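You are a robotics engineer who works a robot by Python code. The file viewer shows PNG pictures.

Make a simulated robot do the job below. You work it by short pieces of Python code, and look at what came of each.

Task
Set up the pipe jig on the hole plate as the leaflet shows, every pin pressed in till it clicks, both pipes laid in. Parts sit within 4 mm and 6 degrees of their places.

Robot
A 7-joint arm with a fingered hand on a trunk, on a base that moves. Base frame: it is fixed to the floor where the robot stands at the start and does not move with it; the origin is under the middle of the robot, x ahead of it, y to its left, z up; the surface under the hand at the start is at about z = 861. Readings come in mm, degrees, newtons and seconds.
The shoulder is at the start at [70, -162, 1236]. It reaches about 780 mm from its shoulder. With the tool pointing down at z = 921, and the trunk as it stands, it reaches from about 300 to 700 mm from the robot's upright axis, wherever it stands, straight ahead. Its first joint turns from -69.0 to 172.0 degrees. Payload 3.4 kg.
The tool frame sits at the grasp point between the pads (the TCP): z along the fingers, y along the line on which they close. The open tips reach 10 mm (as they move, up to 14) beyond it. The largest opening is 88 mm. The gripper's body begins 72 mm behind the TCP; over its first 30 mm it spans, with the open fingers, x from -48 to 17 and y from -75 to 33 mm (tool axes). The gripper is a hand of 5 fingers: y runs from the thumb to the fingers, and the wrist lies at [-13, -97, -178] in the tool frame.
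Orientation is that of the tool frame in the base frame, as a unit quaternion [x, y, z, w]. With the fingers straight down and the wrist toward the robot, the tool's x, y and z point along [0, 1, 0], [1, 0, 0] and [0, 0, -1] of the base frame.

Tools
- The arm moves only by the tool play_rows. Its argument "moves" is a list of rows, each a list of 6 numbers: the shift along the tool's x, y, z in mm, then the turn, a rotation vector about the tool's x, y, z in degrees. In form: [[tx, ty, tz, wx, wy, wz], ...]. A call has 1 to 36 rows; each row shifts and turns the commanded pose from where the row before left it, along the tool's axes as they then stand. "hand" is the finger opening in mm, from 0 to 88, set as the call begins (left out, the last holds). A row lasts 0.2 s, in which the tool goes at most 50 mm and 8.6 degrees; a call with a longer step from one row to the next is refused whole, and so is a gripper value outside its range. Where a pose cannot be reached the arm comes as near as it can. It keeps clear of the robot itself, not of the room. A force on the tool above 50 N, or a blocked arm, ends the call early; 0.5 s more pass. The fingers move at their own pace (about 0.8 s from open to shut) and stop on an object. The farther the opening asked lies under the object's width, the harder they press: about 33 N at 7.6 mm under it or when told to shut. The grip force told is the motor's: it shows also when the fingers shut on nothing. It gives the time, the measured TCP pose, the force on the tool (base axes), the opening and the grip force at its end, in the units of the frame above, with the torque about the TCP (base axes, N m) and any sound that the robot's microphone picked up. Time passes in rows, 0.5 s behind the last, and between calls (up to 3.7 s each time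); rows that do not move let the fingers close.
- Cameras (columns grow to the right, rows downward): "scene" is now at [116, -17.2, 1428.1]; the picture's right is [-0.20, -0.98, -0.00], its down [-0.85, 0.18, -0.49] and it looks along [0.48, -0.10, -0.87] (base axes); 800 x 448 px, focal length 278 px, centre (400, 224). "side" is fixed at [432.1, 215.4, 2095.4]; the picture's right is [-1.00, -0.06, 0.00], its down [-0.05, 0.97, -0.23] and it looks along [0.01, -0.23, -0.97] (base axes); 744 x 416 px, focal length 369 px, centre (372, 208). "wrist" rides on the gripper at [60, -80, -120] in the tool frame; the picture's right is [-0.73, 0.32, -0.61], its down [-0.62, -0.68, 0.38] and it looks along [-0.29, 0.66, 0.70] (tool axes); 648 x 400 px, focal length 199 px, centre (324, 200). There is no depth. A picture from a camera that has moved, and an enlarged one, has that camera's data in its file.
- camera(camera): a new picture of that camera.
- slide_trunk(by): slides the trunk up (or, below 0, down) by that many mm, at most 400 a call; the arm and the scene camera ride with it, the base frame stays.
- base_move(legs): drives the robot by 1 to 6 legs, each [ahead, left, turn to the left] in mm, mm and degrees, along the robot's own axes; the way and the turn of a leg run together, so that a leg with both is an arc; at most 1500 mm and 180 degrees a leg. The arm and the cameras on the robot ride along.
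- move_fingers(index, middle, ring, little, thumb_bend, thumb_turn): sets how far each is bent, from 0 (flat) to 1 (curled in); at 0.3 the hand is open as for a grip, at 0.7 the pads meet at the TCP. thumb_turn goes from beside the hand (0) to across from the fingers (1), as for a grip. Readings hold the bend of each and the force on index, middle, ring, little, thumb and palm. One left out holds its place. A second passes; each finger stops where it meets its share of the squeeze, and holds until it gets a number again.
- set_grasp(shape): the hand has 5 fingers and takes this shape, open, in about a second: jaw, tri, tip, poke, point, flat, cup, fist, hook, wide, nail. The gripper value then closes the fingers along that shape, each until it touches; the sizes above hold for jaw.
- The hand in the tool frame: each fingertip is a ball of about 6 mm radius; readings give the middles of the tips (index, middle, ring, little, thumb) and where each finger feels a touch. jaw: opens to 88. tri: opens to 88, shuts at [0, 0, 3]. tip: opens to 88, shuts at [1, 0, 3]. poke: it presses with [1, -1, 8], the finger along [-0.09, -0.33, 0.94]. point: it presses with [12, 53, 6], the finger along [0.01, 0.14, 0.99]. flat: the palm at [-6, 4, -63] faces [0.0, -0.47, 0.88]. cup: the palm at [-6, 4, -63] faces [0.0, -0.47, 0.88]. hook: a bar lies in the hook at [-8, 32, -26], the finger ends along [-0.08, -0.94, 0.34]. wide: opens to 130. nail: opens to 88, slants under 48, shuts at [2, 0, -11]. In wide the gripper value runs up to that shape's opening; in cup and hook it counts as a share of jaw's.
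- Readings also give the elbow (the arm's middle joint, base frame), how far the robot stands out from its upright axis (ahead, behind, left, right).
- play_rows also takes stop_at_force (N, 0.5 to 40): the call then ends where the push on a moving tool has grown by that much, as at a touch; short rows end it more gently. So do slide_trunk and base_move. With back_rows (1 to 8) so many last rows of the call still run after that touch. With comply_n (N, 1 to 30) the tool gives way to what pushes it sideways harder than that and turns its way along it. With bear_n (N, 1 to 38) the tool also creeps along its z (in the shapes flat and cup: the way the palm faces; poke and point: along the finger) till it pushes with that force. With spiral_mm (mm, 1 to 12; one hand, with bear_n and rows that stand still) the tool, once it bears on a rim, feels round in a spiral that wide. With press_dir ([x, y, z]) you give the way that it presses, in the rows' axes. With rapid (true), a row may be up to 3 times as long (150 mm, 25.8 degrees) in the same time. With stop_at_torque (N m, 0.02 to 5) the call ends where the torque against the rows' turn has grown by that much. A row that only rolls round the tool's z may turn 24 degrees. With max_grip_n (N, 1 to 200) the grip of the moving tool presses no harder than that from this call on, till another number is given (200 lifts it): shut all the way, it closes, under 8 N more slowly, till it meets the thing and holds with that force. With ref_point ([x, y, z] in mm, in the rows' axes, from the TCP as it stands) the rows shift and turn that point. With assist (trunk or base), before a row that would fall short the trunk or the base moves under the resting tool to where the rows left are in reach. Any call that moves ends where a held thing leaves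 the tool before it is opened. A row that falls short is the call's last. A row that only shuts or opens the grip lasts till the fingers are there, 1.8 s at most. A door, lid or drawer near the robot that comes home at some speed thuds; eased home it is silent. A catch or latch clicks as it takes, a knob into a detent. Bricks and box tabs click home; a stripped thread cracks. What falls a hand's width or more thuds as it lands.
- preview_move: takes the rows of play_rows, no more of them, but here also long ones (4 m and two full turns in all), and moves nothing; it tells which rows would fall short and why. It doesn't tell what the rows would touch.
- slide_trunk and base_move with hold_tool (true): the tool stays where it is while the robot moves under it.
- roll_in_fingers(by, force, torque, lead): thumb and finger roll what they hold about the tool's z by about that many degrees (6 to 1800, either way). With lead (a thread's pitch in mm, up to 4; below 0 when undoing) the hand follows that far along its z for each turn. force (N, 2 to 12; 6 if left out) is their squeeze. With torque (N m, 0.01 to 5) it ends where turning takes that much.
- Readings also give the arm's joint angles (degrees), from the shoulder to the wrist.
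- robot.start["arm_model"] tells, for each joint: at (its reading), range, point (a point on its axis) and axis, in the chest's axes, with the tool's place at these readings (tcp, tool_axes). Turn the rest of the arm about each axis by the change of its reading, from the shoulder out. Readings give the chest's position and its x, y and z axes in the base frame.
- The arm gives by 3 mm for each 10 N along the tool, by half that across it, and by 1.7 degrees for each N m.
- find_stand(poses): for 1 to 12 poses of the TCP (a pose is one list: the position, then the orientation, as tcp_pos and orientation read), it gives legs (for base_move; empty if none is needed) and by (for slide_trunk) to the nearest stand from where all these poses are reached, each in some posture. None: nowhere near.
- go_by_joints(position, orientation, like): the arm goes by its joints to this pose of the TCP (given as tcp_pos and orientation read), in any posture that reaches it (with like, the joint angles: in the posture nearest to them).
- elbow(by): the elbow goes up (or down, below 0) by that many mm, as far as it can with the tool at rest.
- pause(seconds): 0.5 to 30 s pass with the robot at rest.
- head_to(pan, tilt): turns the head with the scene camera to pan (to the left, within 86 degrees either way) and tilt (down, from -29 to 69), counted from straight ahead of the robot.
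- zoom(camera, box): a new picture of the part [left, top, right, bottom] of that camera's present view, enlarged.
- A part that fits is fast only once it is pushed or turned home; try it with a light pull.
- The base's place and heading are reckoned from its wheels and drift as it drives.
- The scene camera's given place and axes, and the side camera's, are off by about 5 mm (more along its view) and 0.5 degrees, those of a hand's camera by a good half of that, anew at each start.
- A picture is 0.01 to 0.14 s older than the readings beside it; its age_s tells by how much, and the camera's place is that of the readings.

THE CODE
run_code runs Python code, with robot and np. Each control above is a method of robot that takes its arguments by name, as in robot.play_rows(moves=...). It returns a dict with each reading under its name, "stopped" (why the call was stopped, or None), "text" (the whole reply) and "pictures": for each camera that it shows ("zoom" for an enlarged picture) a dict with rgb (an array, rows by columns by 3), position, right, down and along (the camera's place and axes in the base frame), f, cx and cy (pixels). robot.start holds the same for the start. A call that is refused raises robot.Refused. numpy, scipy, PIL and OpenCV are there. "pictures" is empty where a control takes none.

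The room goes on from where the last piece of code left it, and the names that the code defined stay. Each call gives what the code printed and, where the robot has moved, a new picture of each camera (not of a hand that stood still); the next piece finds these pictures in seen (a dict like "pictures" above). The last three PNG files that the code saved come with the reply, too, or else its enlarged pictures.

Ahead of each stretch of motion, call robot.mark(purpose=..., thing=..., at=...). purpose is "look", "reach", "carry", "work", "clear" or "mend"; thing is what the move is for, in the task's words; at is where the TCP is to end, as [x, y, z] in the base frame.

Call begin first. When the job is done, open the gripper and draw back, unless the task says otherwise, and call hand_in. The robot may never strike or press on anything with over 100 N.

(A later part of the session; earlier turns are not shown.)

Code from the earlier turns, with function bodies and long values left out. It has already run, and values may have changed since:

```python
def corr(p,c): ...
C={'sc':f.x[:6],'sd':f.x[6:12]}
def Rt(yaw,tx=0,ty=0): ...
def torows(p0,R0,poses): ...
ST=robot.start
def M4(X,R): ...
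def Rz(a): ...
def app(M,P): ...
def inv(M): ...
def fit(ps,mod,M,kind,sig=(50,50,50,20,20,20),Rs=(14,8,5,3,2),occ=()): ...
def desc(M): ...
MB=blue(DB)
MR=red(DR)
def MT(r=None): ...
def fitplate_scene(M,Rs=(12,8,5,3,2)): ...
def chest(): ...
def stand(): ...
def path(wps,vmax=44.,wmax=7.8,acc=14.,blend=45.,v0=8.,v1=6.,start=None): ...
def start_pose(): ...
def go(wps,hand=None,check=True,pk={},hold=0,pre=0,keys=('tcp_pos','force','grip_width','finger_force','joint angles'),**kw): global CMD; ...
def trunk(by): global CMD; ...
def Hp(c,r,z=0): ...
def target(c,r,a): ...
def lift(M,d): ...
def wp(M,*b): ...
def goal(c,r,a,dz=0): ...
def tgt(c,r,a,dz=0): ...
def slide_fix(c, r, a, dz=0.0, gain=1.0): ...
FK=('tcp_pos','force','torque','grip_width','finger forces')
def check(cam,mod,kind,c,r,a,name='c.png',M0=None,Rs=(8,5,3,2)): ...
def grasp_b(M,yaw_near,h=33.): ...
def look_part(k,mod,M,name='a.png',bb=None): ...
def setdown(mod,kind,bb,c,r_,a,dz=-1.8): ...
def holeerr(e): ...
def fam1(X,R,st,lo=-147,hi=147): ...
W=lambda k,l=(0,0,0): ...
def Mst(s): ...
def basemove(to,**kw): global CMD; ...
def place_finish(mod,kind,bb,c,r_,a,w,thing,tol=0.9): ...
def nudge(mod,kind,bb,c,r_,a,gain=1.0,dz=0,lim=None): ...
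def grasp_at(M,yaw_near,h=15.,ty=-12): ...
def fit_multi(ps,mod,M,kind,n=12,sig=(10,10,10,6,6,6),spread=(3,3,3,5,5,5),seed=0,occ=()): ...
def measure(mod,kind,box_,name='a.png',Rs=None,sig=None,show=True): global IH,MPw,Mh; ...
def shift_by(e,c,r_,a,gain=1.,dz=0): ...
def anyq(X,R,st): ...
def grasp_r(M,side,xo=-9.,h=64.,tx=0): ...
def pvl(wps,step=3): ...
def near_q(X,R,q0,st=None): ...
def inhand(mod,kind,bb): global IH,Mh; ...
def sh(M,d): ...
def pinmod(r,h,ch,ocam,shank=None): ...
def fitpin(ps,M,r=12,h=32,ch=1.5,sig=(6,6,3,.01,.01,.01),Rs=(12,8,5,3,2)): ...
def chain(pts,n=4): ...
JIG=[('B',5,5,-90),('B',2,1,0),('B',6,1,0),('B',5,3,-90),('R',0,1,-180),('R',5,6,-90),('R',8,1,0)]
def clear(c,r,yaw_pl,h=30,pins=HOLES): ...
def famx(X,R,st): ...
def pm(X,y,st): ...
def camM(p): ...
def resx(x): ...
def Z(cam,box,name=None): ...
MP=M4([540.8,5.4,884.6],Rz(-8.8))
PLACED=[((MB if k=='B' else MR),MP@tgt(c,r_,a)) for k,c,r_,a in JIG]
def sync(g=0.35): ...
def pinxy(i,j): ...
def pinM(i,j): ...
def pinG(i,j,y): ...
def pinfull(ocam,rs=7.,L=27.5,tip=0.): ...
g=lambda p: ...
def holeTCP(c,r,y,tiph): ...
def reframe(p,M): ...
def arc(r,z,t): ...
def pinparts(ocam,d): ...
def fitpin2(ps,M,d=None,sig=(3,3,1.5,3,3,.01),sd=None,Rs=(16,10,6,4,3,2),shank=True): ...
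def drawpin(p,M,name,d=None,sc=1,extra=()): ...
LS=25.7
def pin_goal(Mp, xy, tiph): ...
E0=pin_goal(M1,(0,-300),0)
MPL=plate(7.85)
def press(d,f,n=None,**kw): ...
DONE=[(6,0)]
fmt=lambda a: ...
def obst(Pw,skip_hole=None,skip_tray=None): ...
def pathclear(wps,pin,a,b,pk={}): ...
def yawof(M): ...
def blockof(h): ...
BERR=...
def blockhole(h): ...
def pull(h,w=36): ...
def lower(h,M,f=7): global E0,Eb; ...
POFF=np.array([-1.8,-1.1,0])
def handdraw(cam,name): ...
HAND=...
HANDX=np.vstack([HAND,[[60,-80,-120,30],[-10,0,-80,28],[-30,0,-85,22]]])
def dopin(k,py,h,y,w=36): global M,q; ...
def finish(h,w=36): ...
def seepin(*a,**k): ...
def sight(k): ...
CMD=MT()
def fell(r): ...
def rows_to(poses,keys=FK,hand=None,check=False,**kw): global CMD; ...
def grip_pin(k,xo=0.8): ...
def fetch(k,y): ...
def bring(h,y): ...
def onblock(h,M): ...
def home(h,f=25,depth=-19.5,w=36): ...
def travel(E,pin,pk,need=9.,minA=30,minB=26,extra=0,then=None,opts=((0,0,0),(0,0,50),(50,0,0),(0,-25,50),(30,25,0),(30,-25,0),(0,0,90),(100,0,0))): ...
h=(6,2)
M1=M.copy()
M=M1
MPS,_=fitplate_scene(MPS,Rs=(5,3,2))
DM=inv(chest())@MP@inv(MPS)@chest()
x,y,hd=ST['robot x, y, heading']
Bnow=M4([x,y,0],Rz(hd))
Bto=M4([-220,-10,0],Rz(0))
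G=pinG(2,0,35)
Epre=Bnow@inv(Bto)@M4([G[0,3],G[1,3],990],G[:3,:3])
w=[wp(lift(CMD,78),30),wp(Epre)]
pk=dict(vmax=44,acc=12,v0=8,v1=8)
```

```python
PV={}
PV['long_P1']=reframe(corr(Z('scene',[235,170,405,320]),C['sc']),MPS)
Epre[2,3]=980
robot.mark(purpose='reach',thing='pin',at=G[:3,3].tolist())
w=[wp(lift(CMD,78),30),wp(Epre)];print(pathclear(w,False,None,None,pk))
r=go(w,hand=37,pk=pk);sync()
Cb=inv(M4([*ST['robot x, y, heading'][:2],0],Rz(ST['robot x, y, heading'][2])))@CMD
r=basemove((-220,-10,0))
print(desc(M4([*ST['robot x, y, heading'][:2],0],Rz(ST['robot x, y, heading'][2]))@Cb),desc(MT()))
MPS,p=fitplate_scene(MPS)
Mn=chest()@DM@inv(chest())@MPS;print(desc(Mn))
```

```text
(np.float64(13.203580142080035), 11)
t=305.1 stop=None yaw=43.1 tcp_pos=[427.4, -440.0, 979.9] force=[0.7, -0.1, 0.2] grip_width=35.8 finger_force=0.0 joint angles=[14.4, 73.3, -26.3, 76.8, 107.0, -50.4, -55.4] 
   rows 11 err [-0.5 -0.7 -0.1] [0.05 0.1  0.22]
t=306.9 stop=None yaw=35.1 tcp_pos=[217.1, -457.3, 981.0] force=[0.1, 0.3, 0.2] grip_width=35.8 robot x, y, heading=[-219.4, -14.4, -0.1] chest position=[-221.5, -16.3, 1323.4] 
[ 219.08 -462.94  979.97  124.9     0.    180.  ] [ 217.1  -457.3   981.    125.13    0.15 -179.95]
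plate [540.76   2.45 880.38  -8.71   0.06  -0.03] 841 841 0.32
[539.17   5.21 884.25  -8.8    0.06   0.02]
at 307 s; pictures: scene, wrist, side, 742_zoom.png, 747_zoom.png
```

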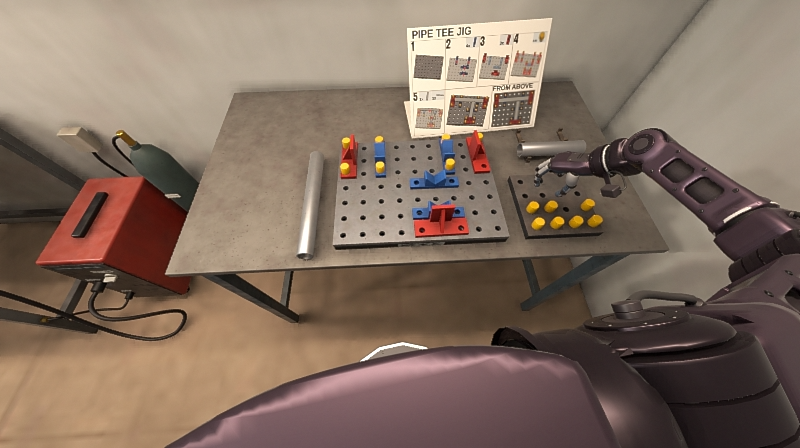

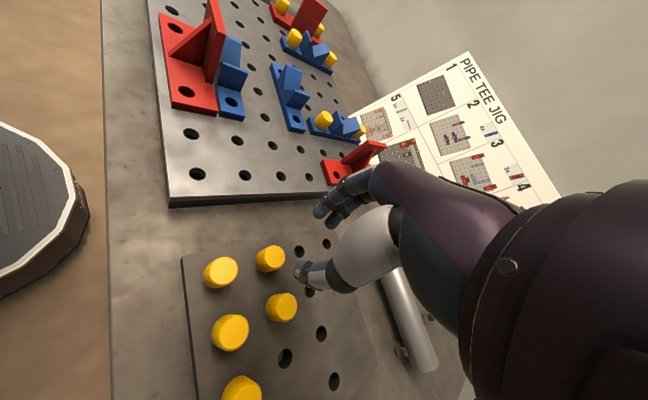

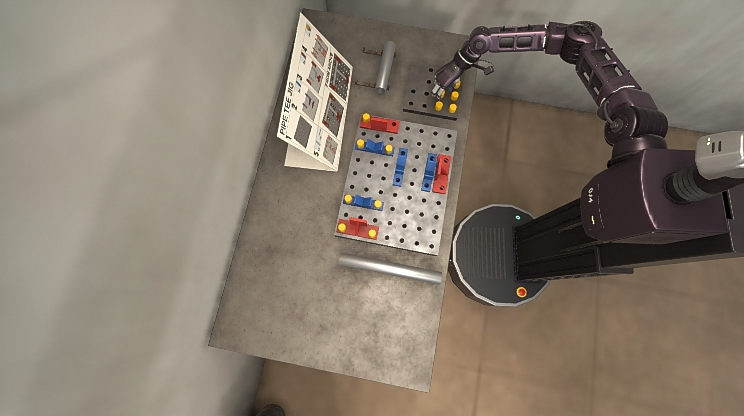

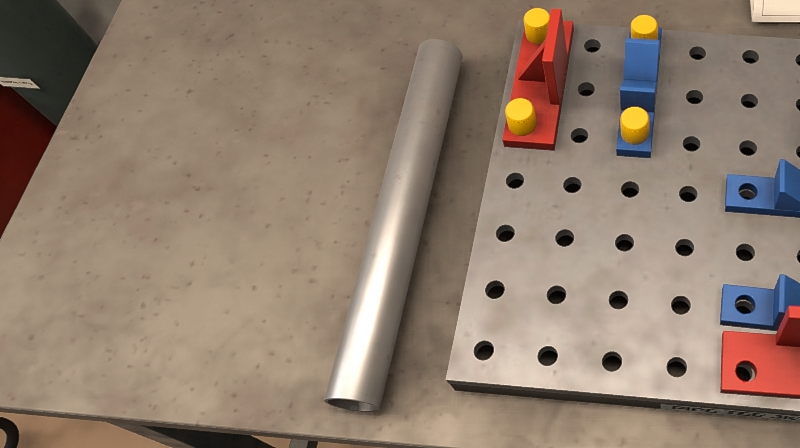

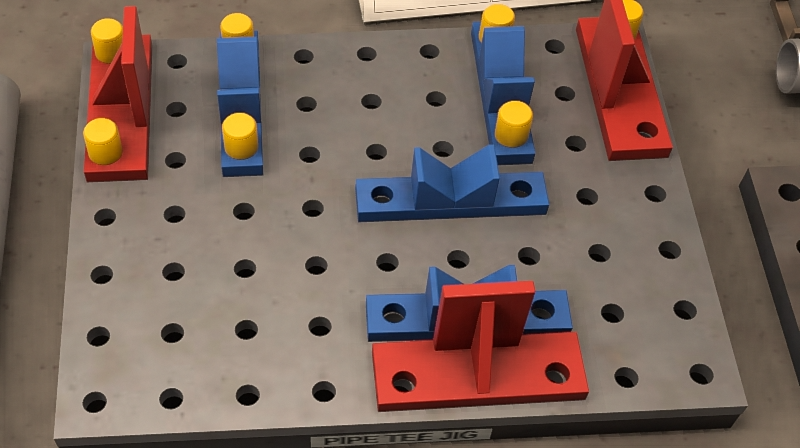

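```python
def placed(): return [(MB if k=='B' else MR,target(c,r,a)) for k,c,r,a in JIG]
print(len(PLACED))
MP=M4([539.2,5.2,884.4],Rz(-8.8));PLACED=placed()
pb=Z('wrist',[120,0,420,215])
Mw,inf=fit([pb],MPL,MP,'P',Rs=(14,10,6,3,2),sig=(6,6,6,.6,.6,.6),occ=PLACED);print(desc(Mw),inf['n'],inf['inl'],inf['med'],app(Mw,[-250,-300,0]),app(MP,[-250,-300,0]))
for k,c,r,a in JIG:
    if (c,r) in [(5,3),(5,5),(5,6),(8,1)]:
        print((c,r));e=check('scene',MB if k=='B' else MR,k,c,r,a,name=None);e=check('side',MB if k=='B' else MR,k,c,r,a,name=None)
PV['long_P2']=reframe(corr(Z('scene',[230,140,400,275]),C['sc']),MPS)
```

```text
7
[539.52   5.48 883.46  -8.83   0.09  -0.03] 552 546 0.47 [ 246.43 -252.58  884.03] [ 246.25 -253.02  884.4 ]
(5, 5)
scene rel [-0.19 -0.67 -1.4 ] 402 0.21 247 244 0.23
side rel [-0.19 -0.5  -1.44] 489 0.11 347 299 0.18
(5, 3)
scene rel [-0.27  0.25 -0.19] 516 0.2 351 343 0.33
side rel [-0.26  0.49 -0.22] 545 0.1 339 321 0.19
(5, 6)
scene rel [ 1.88 -1.25  0.69] 299 0.21 418 366 0.32
side rel [ 1.89 -1.32  0.72] 396 0.1 393 372 0.19
(8, 1)
scene rel [-0.   -0.59  0.77] 166 0.17 352 308 0.27
side rel [ 0.11 -0.57  0.76] 184 0.08 329 300 0.23
at 307 s; pictures: 763_zoom.png, 765_zoom.png, 766_zoom.png
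```

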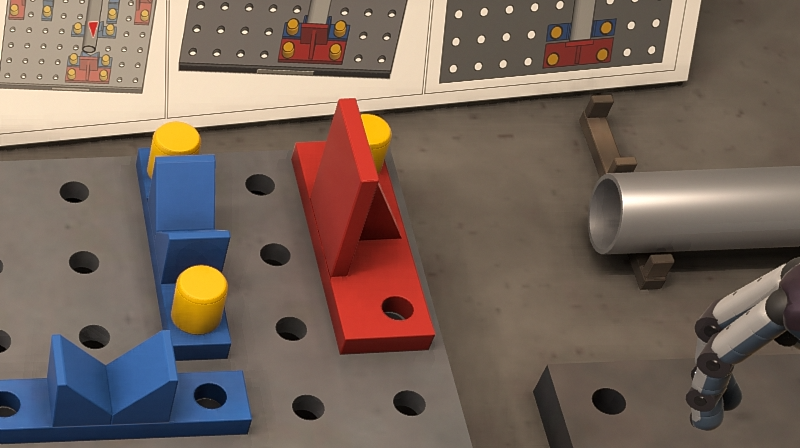

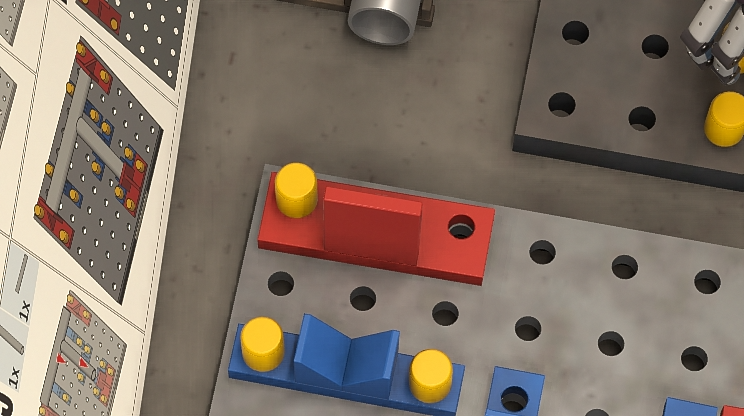

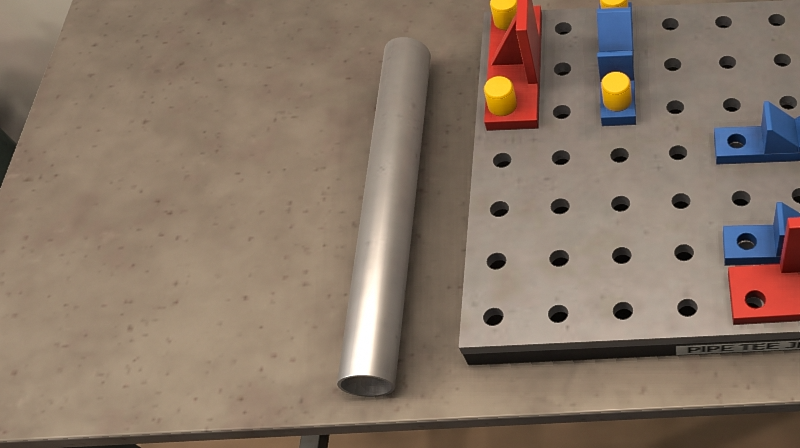

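```python
MP=M4([539.35,5.35,884.3],Rz(-8.8));PLACED=placed();BERR[8,1]=(0.05,-0.58,0.77);BERR[5,5]=(-0.2,-0.55,-1.42);BERR[5,3]=(-0.26,0.4,-0.2)
CMD=M4(MT()[:3,3],Rt(35))
k=(2,0);G=pinG(*k,35);robot.mark(purpose='reach',thing='pin',at=G[:3,3].tolist())
r=go([wp(lift(G,22))],hand=37,pk=dict(vmax=44,acc=12,v0=8,v1=6));sync()
grip_pin(k)
h=(4,3)
M,q=bring(h,-2)
M1=M.copy();Mb=onblock(h,M)
```

```text
t=308.3 stop=None yaw=35.2 tcp_pos=[219.2, -457.0, 914.6] force=[0.3, -0.9, -0.1] grip_width=35.8 finger_force=0.0 joint angles=[15.0, 64.0, -27.1, 66.3, 104.9, -49.4, -64.1] 
   rows 5 err [ 1.2  0.6 -1.6] [0.15 0.05 0.23]
   pin in tool [ 0.57  0.44 34.27] (87, 77)
t=309.5 stop=None yaw=35.2 tcp_pos=[219.0, -458.0, 897.3] force=[0.3, 0.0, 1.1] joint angles=[16.2, 61.1, -27.3, 62.1, 104.4, -49.6, -67.2] 
t=311.2 stop=None yaw=35.2 grip_width=17.4 finger forces=[5.8, 3.8, 0.0, 0.1, 9.5, 0.0] fingertips=[[7.1, 13.6, 3.9], [-7.6, 13.3, 3.0], [-21.0, -5.4, -51.1], [-30.2, -7.3, -56.3], [0.7, -17.2, 2.1]] force=[0.0, -0.8, 0.0] {'mean force': [-0.18, -0.12, 0.24], 'touch': [[5.3, 10.8, 4.5], [-5.9, 8.9, 3.0], None, None, [1.6, -13.0, 2.2]]}
   way 42 48 bow 0 0 0 clear 11 rows 15
t=314.6 stop=None yaw=-1.8 tcp_pos=[361.0, -170.5, 943.4] force=[-0.4, -0.8, -1.4] grip_width=16.5 finger_force=14.0 joint angles=[37.5, 29.1, -43.8, 85.2, 22.0, -66.9, 39.6] 
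   rows 15 err [ 0.5 -1.2 -2.1] [0.   0.   0.22]
plate [537.67   6.05 883.6   -8.81] 385 | pin head [-149.1  -199.17   42.36] tip [-148.72 -200.34   16.69] tilt [-0.9  2.6] [(77, 71), (54, 52)]
   with scene: tip [-148.28 -200.64   15.61] tilt [-0.2  2.5] 350 [(79, 62), (54, 54), (50, 50), (44, 44)]
   in hand [   2.04   -0.51   18.49    0.04   -2.43 -179.79]
   by the block: tip [-148.42 -200.59   15.94] 306 281 0.25 block seen at [ 0.07  0.21 -0.26  0.   -0.08  0.26]
at 315 s; pictures: scene, wrist, side, b.png, a.png
```

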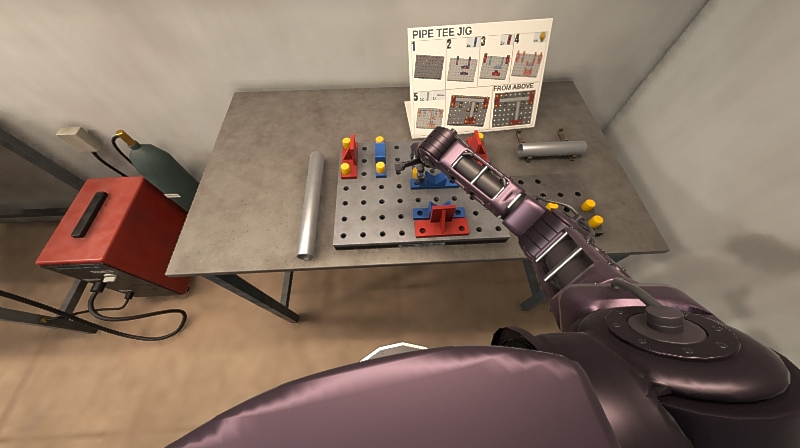

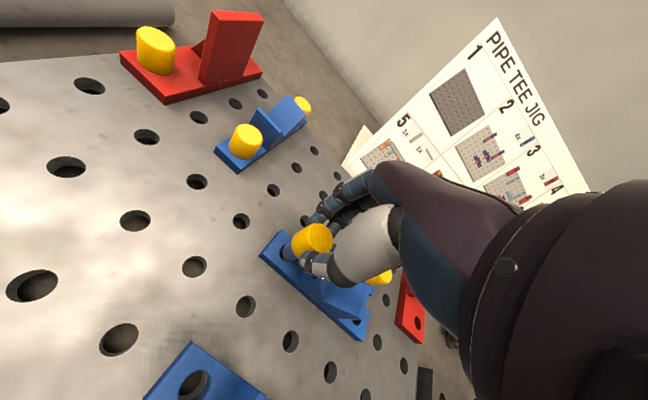

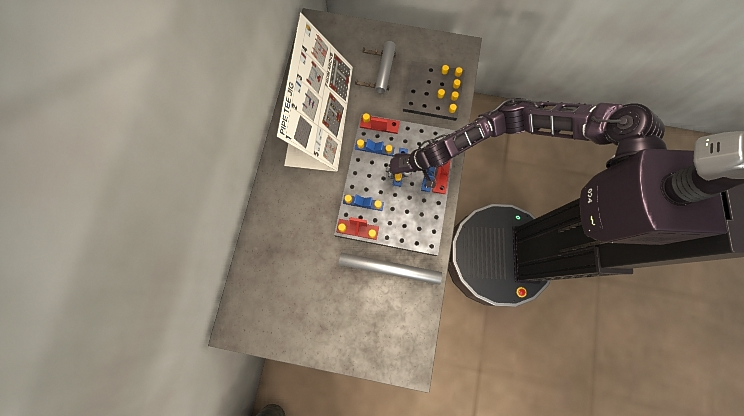

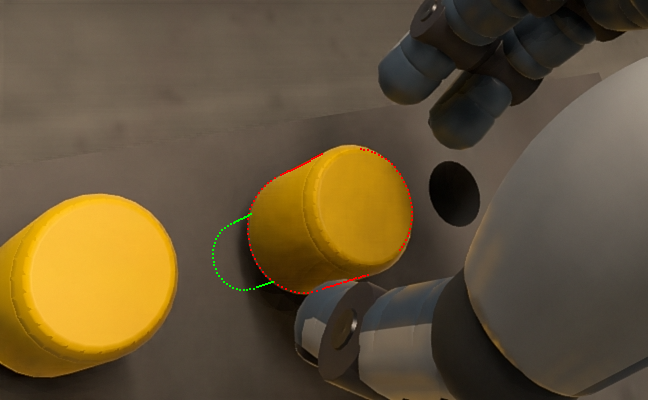

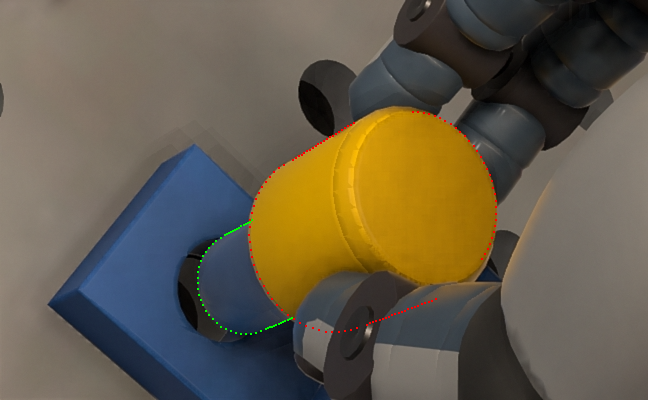

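```python
def lower(h,M,f=7):
    global E0,Eb
    ph=np.array([-50.*h[1],-50.*h[0]]);bh=blockhole(h)
    E0=pin_goal(M,ph,0);Eb=pin_goal(M,bh,0);z=CMD[2,3]-E0[2,3]
    robot.mark(purpose='work',thing='pin',at=lift(E0,-14)[:3,3].tolist())
    def mix(t,z): return lift(M4(Eb[:3,3]+t*(E0[:3,3]-Eb[:3,3]),E0[:3,:3]),z)
    far=np.linalg.norm(ph-bh)>0.9
    seq=[mix(0,z-(z-12.5)*0.3),mix(0,z-(z-12.5)*0.65),mix(0,12.5),mix(0,9)]+([mix(0,5.5),mix(0.7,4),mix(1.3,3),mix(1.3,1.5),mix(1.15,-1),mix(1,-3.5)] if far else [mix(0.5,5),mix(1,1),mix(1,-3)])
    r=rows_to(seq,stop_at_force=f,keys=FK)
    tip=ST['tcp_pos'][2]-E0[2,3];print('   tip height by reading',round(tip,1));return tip
def finish(h,w=36):
    tipxy=app(M,[0,0,-LS]);off=np.linalg.norm(tipxy[:2]-[-50*h[1],-50*h[0]])
    if off>8 or not 14.5<tipxy[2]<25 or np.degrees(np.linalg.norm(M[:2,2]))>7: print('check the fit');return False
    tip=lower(h,M)
    if tip<1.5: return home(h,w=w)
    return False
M=Mb
print(finish((4,3)))
```

```text
t=316.4 stop=None yaw=-1.8 tcp_pos=[357.7, -169.8, 927.6] force=[0.9, 0.8, 3.1] torque=[0.03, -0.04, 0.02] grip_width=16.5 finger forces=[7.5, 7.3, 0.0, 0.0, 12.3, 0.0] 
   tip height by reading -1.2
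t=318.2 stop=None yaw=-1.7 tcp_pos=[358.6, -170.4, 914.0] force=[0.4, -0.2, 7.8] torque=[-0.02, -0.03, 0.0] grip_width=15.9 finger forces=[14.5, 12.0, 0.0, 0.1, 21.5, 0.1] fingertips=[[6.5, 13.7, 2.9], [-7.6, 13.3, 3.0], [-21.2, -4.0, -55.0], [-31.0, -4.1, -59.4], [-1.8, -16.0, 2.0]] {'touch': [[5.1, 10.5, 3.1], [-6.3, 9.8, 6.5], None, None, [-0.9, -13.2, 1.8]], 'heard': 'snap'}
   snap True tip -14.8
t=319.2 stop=None yaw=-1.7 tcp_pos=[359.0, -170.2, 914.5] force=[1.0, -0.6, -5.3] 
t=321.4 stop=None yaw=-1.8 grip_width=36.4 force=[-0.3, -0.5, 0.0] {'mean force': [0.42, -0.43, -0.15]}
scene rel [-0.12  0.16  0.13] 316 0.21 129 114 0.29
True
at 321 s; pictures: scene, wrist, side, 788_zoom.png
```

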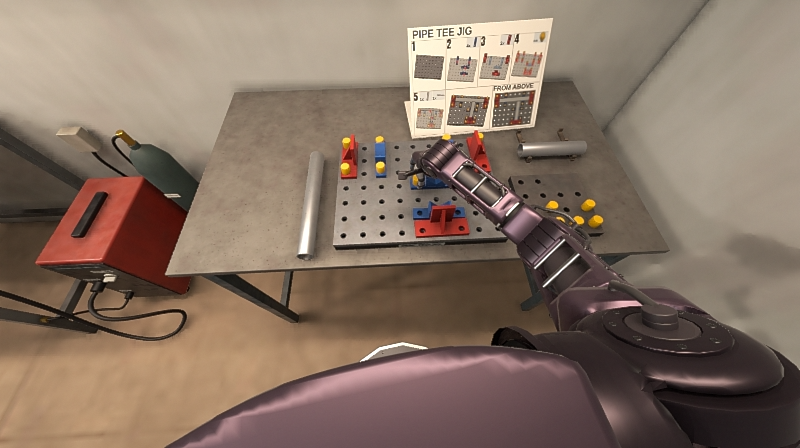

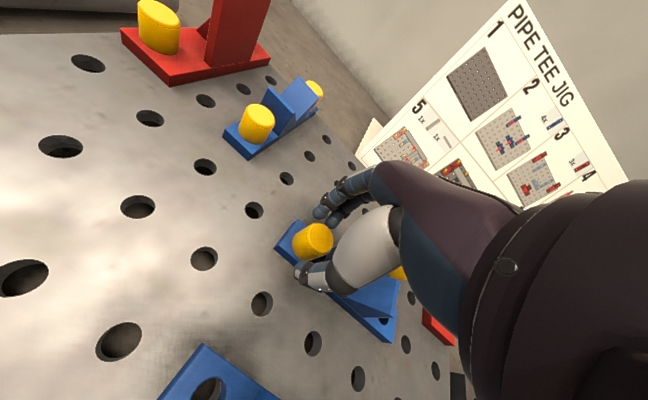

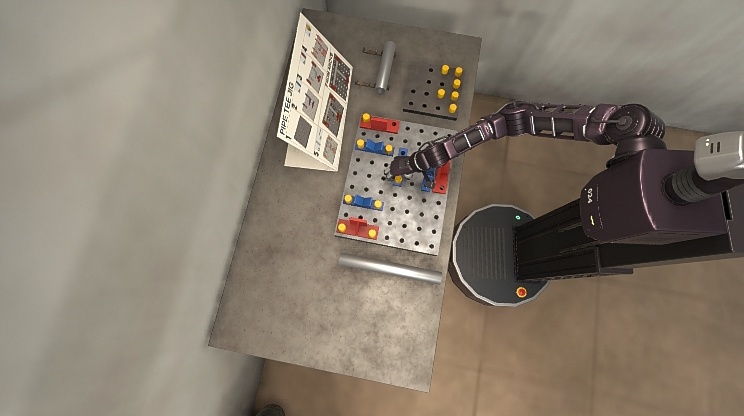

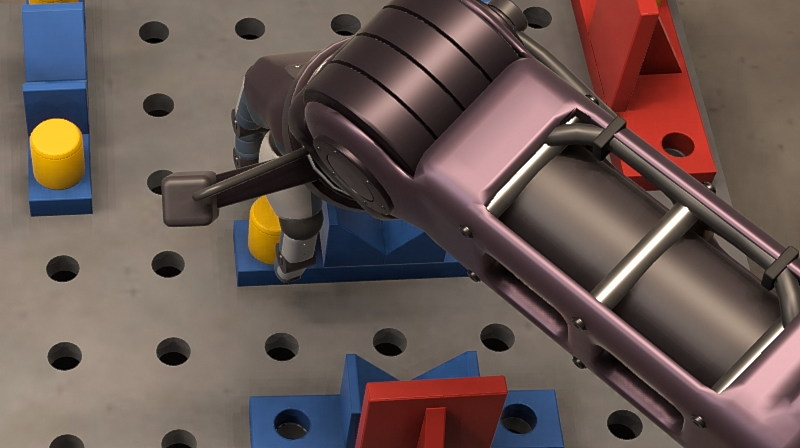

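```python
BERR[5,3]=(-0.15,0.2,0.1)
ys=list(range(-70,100,10));print(ys)
for h,extra in [((4,5),[]),((6,5),[(4,5)]),((4,6),[(4,5),(6,5)]),((6,6),[(4,5),(6,5),(4,6)]),((6,3),[(4,5),(6,5),(4,6)]),((8,2),[(6,3)])]:
    print(h,[round(clear(*h,y+8.8,pins=DONE+extra)) for y in ys])
    print('     ',[round(pm(Hp(*h,29),y,stand())) for y in ys])
print(HAND.round(0)[:60].tolist())
```

```text
[-70, -60, -50, -40, -30, -20, -10, 0, 10, 20, 30, 40, 50, 60, 70, 80, 90]
(4, 5) [-9, -8, -8, -7, -3, 2, 7, 9, 4, -1, -6, -10, -10, -9, -9, -9, -9]
      [6, 5, 7, 8, 9, 13, 17, 21, 28, 30, 32, 35, 39, 43, 45, 39, 35]
(6, 5) [-9, -8, -11, -8, -4, 0, 4, 7, 3, -2, -6, -8, -8, -8, -8, -8, -8]
      [4, 5, 7, 9, 13, 18, 23, 27, 29, 32, 35, 39, 43, 45, 39, 35, 27]
(4, 6) [-9, -7, -9, -9, -7, -6, -9, -8, -9, -8, -8, -8, -5, -1, 4, 7, 6]
      [2, 4, 3, 4, 5, 7, 11, 15, 17, 19, 21, 24, 27, 31, 35, 39, 37]
(6, 6) [13, 13, 8, 5, 3, 2, 0, -2, -4, -8, -8, -8, -9, -9, -5, -9, -7]
      [1, 1, 1, 3, 6, 11, 15, 16, 18, 21, 24, 27, 31, 35, 40, 36, 33]
(6, 3) [-9, -6, -1, 3, 3, 2, 0, -2, -2, -2, -6, -8, -8, -8, -8, -8, -8]
      [10, 13, 15, 19, 23, 28, 34, 39, 43, 48, 48, 47, 42, 33, 22, -99, -99]
(8, 2) [17, 18, 13, 10, 9, 5, 4, 0, -5, -9, -7, -9, -9, -7, -6, -9, -8]
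      [17, 20, 24, 29, 34, 39, 43, 40, 34, 25, 11, -99, -99, -99, -99, -99, -99]
[[7.0, 24.0, 3.0, 6.0], [7.0, 26.0, -2.0, 7.0], [7.0, 27.0, -6.0, 7.0], [8.0, 28.0, -11.0, 8.0], [8.0, 28.0, -11.0, 8.0], [8.0, 30.0, -17.0, 8.0], [8.0, 31.0, -23.0, 8.0], [8.0, 33.0, -29.0, 8.0], [8.0, 33.0, -29.0, 8.0], [8.0, 30.0, -40.0, 9.0], [9.0, 28.0, -51.0, 9.0], [9.0, 25.0, -62.0, 9.0], [-8.0, 24.0, 3.0, 6.0], [-8.0, 27.0, -1.0, 7.0], [-8.0, 30.0, -6.0, 7.0], [-8.0, 33.0, -10.0, 8.0], [-8.0, 33.0, -10.0, 8.0], [-8.0, 36.0, -16.0, 8.0], [-8.0, 39.0, -23.0, 8.0], [-8.0, 42.0, -29.0, 9.0], [-8.0, 42.0, -29.0, 9.0], [-8.0, 38.0, -41.0, 9.0], [-8.0, 33.0, -54.0, 9.0], [-8.0, 29.0, -66.0, 10.0], [-24.0, 24.0, -64.0, 10.0], [-24.0, 24.0, -53.0, 9.0], [-23.0, 23.0, -41.0, 9.0], [-23.0, 23.0, -30.0, 9.0], [-23.0, 23.0, -30.0, 9.0], [-22.0, 15.0, -31.0, 9.0], [-22.0, 7.0, -32.0, 8.0], [-21.0, -1.0, -33.0, 8.0], [-21.0, -1.0, -33.0, 8.0], [-21.0, -3.0, -38.0, 8.0], [-21.0, -4.0, -43.0, 7.0], [-21.0, -6.0, -48.0, 6.0], [-39.0, 16.0, -68.0, 9.0], [-38.0, 16.0, -58.0, 9.0], [-37.0, 15.0, -48.0, 9.0], [-36.0, 15.0, -38.0, 8.0], [-36.0, 15.0, -38.0, 8.0], [-35.0, 9.0, -38.0, 8.0], [-34.0, 4.0, -39.0, 8.0], [-33.0, -2.0, -39.0, 8.0], [-33.0, -2.0, -39.0, 8.0], [-32.0, -4.0, -44.0, 8.0], [-31.0, -5.0, -48.0, 7.0], [-30.0, -7.0, -53.0, 6.0], [0.0, -25.0, 2.0, 7.0], [0.0, -27.0, -3.0, 8.0], [0.0, -28.0, -9.0, 8.0], [0.0, -30.0, -14.0, 9.0], [0.0, -30.0, -14.0, 9.0], [1.0, -30.0, -23.0, 10.0], [1.0, -30.0, -32.0, 10.0], [2.0, -30.0, -41.0, 11.0], [2.0, -30.0, -41.0, 11.0], [3.0, -29.0, -46.0, 12.0], [4.0, -27.0, -51.0, 14.0], [5.0, -26.0, -56.0, 15.0]]
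at 321 s; pictures: none, as the robot has not moved
```

```python
fetch((2,1),5)
h=(4,5)
M,q=bring(h,-2)
M1=M.copy();Mb=onblock(h,M);print(blockhole(h))
```

```text
way 45 12 bow 0 0 0 clear 15 rows 14
t=324.6 stop=None yaw=5.1 tcp_pos=[210.5, -507.0, 916.4] force=[0.7, 0.9, 0.8] grip_width=36.4 finger_force=0.0 joint angles=[7.3, 70.9, -29.0, 72.2, 93.9, -29.8, -26.0] 
   rows 14 err [0.1 0.  0.2] [0.16 0.01 0.11]
   pin in tool [ 2.8  -0.17 34.72] (112, 111)
t=325.9 stop=None yaw=5.1 tcp_pos=[209.9, -506.4, 897.6] force=[0.6, 0.1, -0.6] joint angles=[9.2, 68.8, -32.0, 69.2, 95.4, -28.1, -28.9] 
t=327.6 stop=None yaw=5.1 grip_width=17.1 finger forces=[6.6, 5.2, 0.0, 0.0, 10.2, 0.0] fingertips=[[7.2, 13.0, 3.2], [-7.4, 14.4, 2.9], [-20.9, -5.3, -50.7], [-30.0, -6.3, -56.7], [0.2, -16.9, 1.6]] force=[0.7, 0.0, 0.5] {'mean force': [0.51, 0.25, 0.05], 'touch': [[6.0, 9.4, 3.7], [-6.8, 9.9, 3.1], None, None, [-0.1, -13.1, 1.4]]}
   way 42 48 bow 0 0 0 clear 11 rows 15
t=331.1 stop=None yaw=-1.6 tcp_pos=[262.4, -154.2, 945.1] force=[-1.0, 0.0, -0.5] grip_width=16.4 finger_force=13.6 joint angles=[31.4, 41.0, -54.4, 110.8, 17.6, -74.6, 58.6] 
   rows 15 err [ 0.7 -0.2 -0.4] [-0.16  0.    0.38]
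plate [537.59   4.96 884.09  -8.84] 370 | pin head [-248.66 -200.75   42.84] tip [-247.11 -201.48   17.2 ] tilt [-3.5  1.6] [(77, 73), (50, 50)]
   with scene: tip [-246.74 -201.73   16.32] tilt [-2.9  1.5] 366 [(77, 66), (51, 50), (23, 22), (51, 40)]
   in hand [ -1.02  -1.38  18.54   0.23  -1.8  176.73]
   by the block: tip [-247.04 -201.44   17.32] 173 164 0.28 block seen at [ 0.04 -0.04 -0.13  0.02  0.01  0.02]
[-249.31 -199.82]
at 331 s; pictures: scene, wrist, side, b.png, a.png
```

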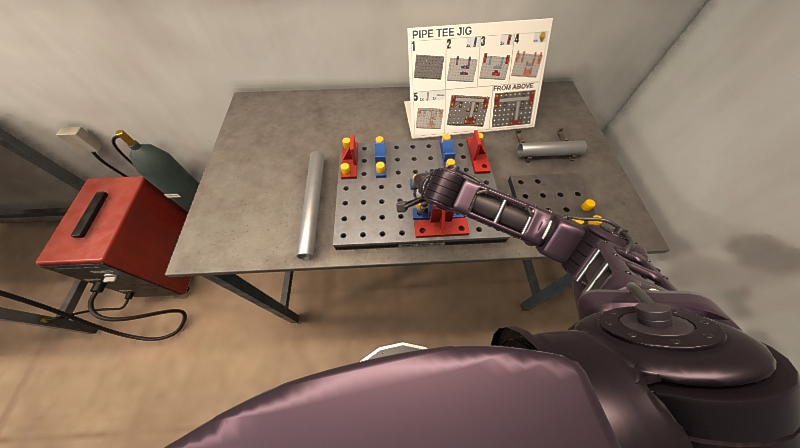

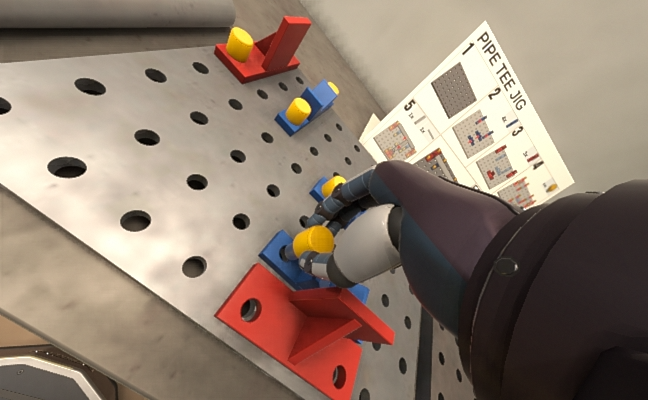

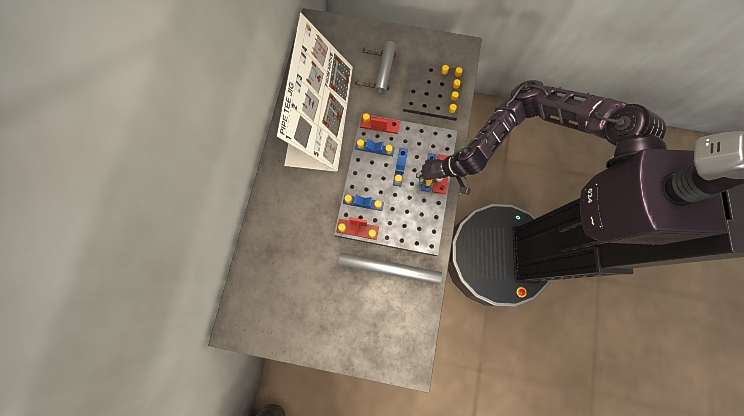

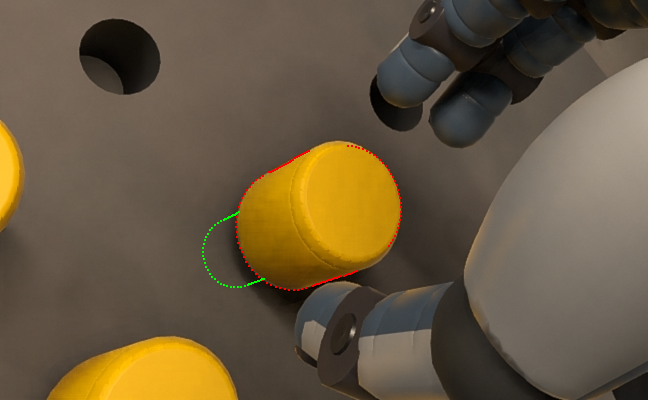

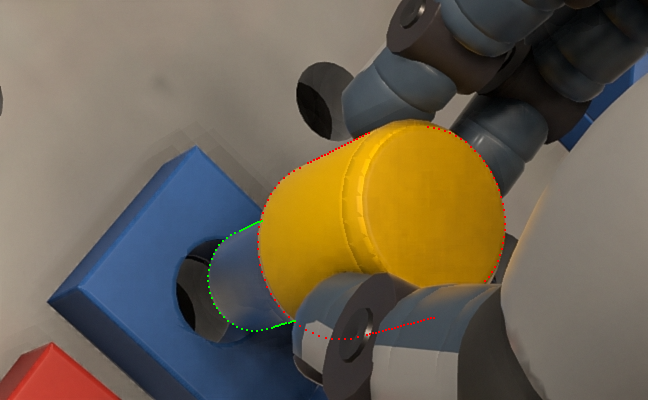

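```python
def room(h,M):
    E=pin_goal(M,np.array([-50.*h[1],-50.*h[0]]),-14);P=app(E,HAND[:,:3]);d=obst(P)-HAND[:,3];i=np.argmin(d)
    t=robot.preview_move(moves=torows(*start_pose(),[wp(lift(E,d_)) for d_ in (24,12,0,-6)]))['text']
    print('   room',d[i].round(1),HAND[i].round(0),t[:120] if not t.startswith('every') else 'reach ok');return d[i],t.startswith('every')
M=Mb;d,ok=room(h,M)
if d>2 and ok: print(finish(h))
```

```text
room 7.1 [-22.  15. -31.   9.] reach ok
t=333.0 stop=None yaw=-1.6 tcp_pos=[263.6, -154.4, 925.6] force=[0.2, -0.1, 3.2] torque=[0.04, 0.02, 0.01] grip_width=16.5 finger forces=[7.3, 6.7, 0.0, 0.1, 14.0, 0.0] 
   tip height by reading -2.5
t=334.8 stop=None yaw=-1.8 tcp_pos=[261.7, -154.0, 913.4] force=[-0.2, 0.7, 12.1] torque=[-0.03, -0.02, 0.0] grip_width=15.7 finger forces=[13.5, 12.5, 0.0, 0.0, 22.9, 0.0] fingertips=[[7.2, 12.3, 3.3], [-7.9, 14.4, 2.9], [-21.2, -3.1, -55.0], [-31.0, -5.5, -59.2], [-1.1, -15.3, 2.2]] {'touch': [[5.1, 9.9, 3.2], [-6.2, 11.3, 3.7], None, None, [-0.1, -13.0, 2.3]], 'heard': 'snap'}
   snap True tip -14.7
t=335.9 stop=None yaw=-1.8 tcp_pos=[262.0, -154.5, 915.9] force=[1.3, 0.0, -8.6] 
t=338.2 stop=None yaw=-1.8 grip_width=36.8 force=[-0.8, 0.0, -0.5] {'mean force': [0.36, -0.17, -0.58]}
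scene rel [-0.12 -0.72 -1.17] 248 0.25 64 51 0.36
True
at 338 s; pictures: scene, wrist, side, 812_zoom.png
```

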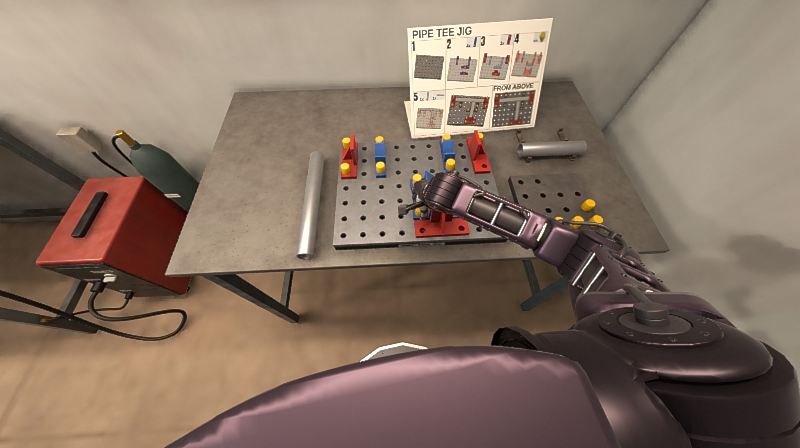

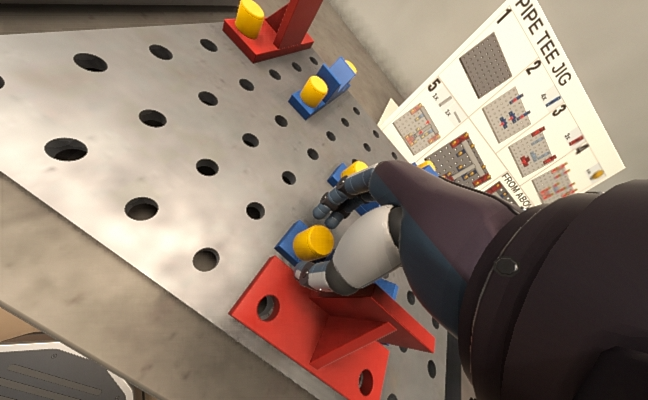

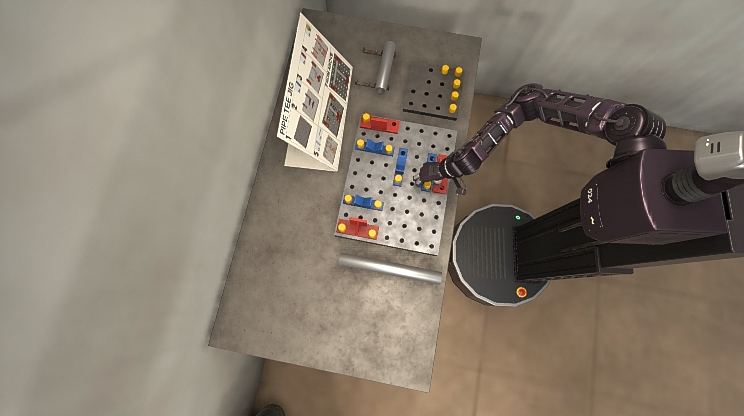

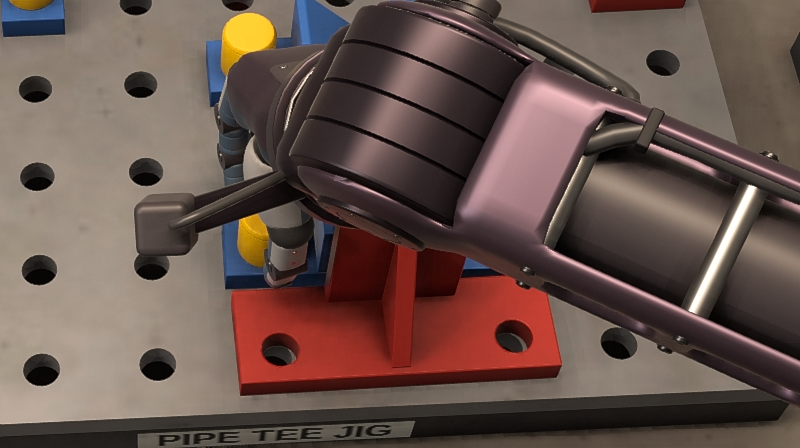

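```python
def remeasure(c,r):
    k,_,_,a=[j for j in JIG if j[1:3]==(c,r)][0];mod=MB if k=='B' else MR
    e=check('side',mod,k,c,r,a,name=None,M0=tgt(c,r,a)@M4([*BERR[c,r][:2],0],Rz(BERR[c,r][2])))
    BERR[c,r]=tuple(float(v) for v in e[[0,1,3]])
fetch((3,1),5)
remeasure(5,5);remeasure(5,6);remeasure(5,3)
h=(6,5)
M,q=bring(h,-1)
M1=M.copy();Mb=onblock(h,M);print(blockhole(h));room(h,Mb)
```

```text
way 80 12 bow 0 0 0 clear 11 rows 14
t=342.1 stop=None yaw=5.2 tcp_pos=[163.6, -499.1, 915.8] force=[-0.3, 0.4, 0.7] grip_width=36.8 finger_force=0.2 joint angles=[11.0, 83.9, -53.0, 83.2, 110.6, -11.8, -28.5] 
   rows 14 err [ 2.6  0.3 -0.4] [-0.08 -0.08  0.19]
   pin in tool [ 2.13 -1.92 34.63] (101, 92)
t=343.2 stop=None yaw=5.3 tcp_pos=[157.8, -499.0, 895.7] force=[-0.5, -0.3, 0.7] joint angles=[8.7, 81.2, -51.9, 80.8, 113.4, -10.8, -33.2] 
t=345.1 stop=None yaw=5.3 grip_width=17.9 finger forces=[5.6, 5.2, 0.0, 0.1, 9.9, 0.0] fingertips=[[8.2, 14.3, 4.3], [-7.4, 13.9, 3.2], [-21.1, -5.8, -52.0], [-30.5, -7.0, -56.5], [0.1, -15.8, 2.5]] force=[0.8, 0.2, -0.3] {'mean force': [0.78, -0.07, 0.02], 'touch': [[6.2, 10.9, 4.3], [-6.6, 12.1, 4.5], None, None, [-0.2, -11.9, 1.9]]}
side rel [-0.12 -0.62 -1.25] 486 0.11 291 245 0.18
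side rel [ 1.92 -1.28  0.71] 398 0.11 388 367 0.15
side rel [-0.16  0.27  0.06] 545 0.1 299 289 0.19
   way 57 18 bow 0 0 0 clear 11 rows 13
t=348.3 stop=None yaw=-1.0 tcp_pos=[246.9, -251.2, 942.9] force=[-0.4, 0.3, -0.6] grip_width=16.1 finger_force=14.2 joint angles=[26.3, 57.2, -50.2, 111.5, 26.5, -60.1, 54.3] 
   rows 13 err [ 0.5  1.7 -2.6] [0.08 0.24 0.03]
plate [538.15   6.04 885.45  -8.8 ] 195 | pin head [-247.79 -297.94   41.48] tip [-246.25 -298.01   15.82] tilt [-3.4  0.1] [(68, 59), (26, 25)]
   with scene: tip [-246.13 -298.11   15.57] tilt [-3.3  0.2] 285 [(68, 58), (26, 25), (12, 10), (33, 32)]
   in hand [  0.69   0.83  16.17  -0.02  -0.64 176.37]
   by the block: tip [-246.38 -298.05   16.14] 130 128 0.21 block seen at [-0.03  0.05 -0.35  0.11 -0.04  0.06]
[-251.71 -299.87]
   room 8.5 [ 7. 24.  3.  6.] reach ok
at 348 s; pictures: scene, wrist, side, b.png, a.png
```

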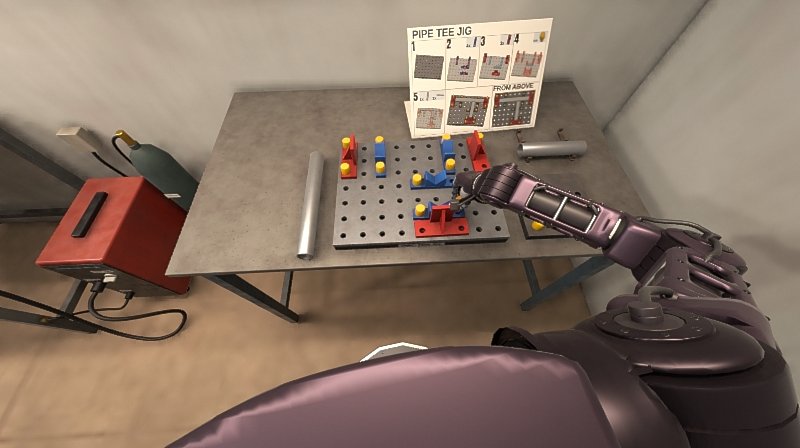

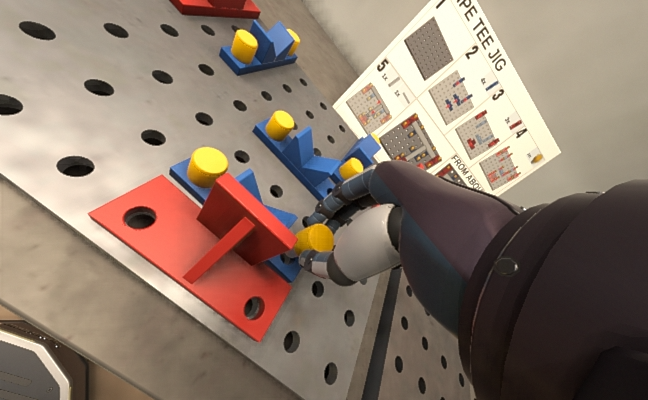

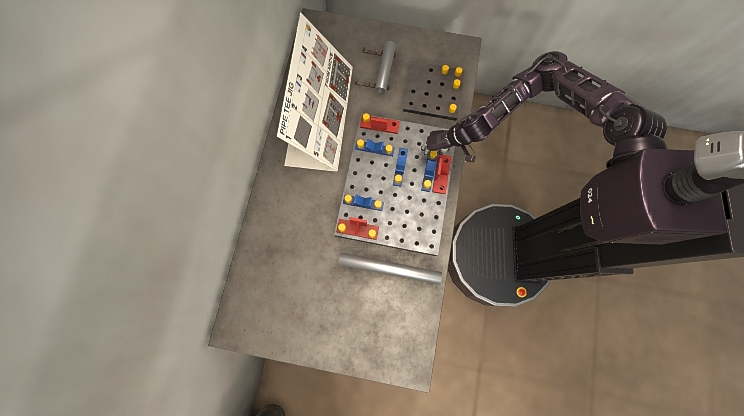

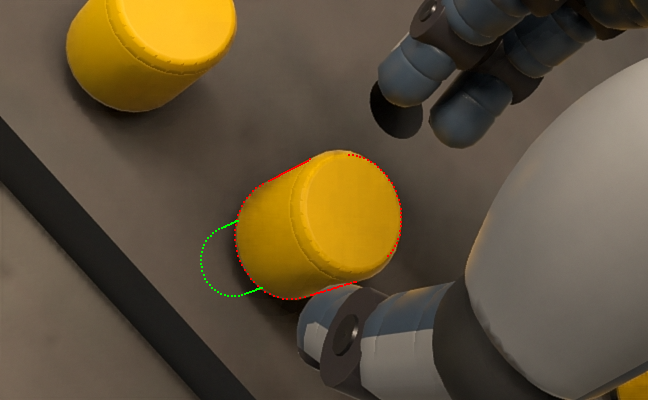

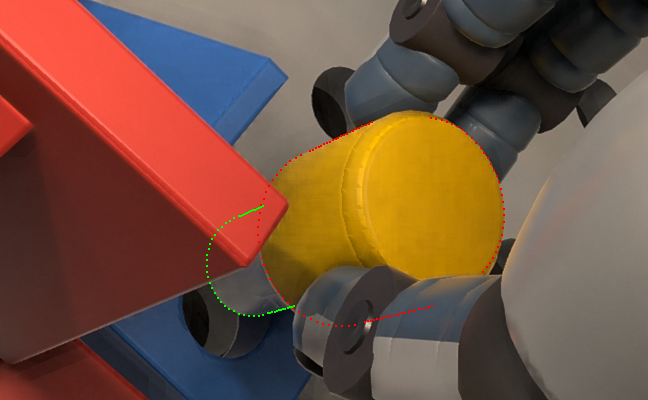

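```python
M=Mb
print(finish(h,w=33))
```

```text
t=350.7 stop=None yaw=-0.8 tcp_pos=[243.9, -253.5, 926.8] force=[-0.1, 0.5, 2.3] torque=[0.03, -0.01, 0.02] grip_width=16.2 finger forces=[7.0, 6.8, 0.1, 0.1, 12.5, 0.0] 
   tip height by reading -1.8
t=352.4 stop=None yaw=-0.8 tcp_pos=[245.6, -254.2, 913.6] force=[1.1, -0.9, 9.2] torque=[-0.03, -0.06, 0.0] grip_width=13.9 finger forces=[13.6, 13.4, 0.1, 0.1, 23.1, 0.1] fingertips=[[6.9, 13.8, 3.9], [-7.6, 14.2, 3.2], [-21.4, -3.4, -55.2], [-31.3, -4.9, -59.7], [1.3, -15.0, 2.7]] {'touch': [[6.2, 10.9, 4.2], [-3.4, 11.9, 6.6], None, None, [0.8, -11.8, 2.6]], 'heard': 'snap'}
   snap True tip -15.0
t=353.2 stop=None yaw=-0.7 tcp_pos=[244.7, -251.7, 915.2] force=[1.8, 4.0, -5.4] 
t=356.1 stop=None yaw=-0.9 grip_width=33.3 force=[-0.7, 0.4, 0.1] {'mean force': [0.21, -0.1, -0.26]}
scene rel [ 0.04 -0.14 -0.12] 303 0.21 146 140 0.19
True
at 356 s; pictures: scene, wrist, side, 842_zoom.png
```

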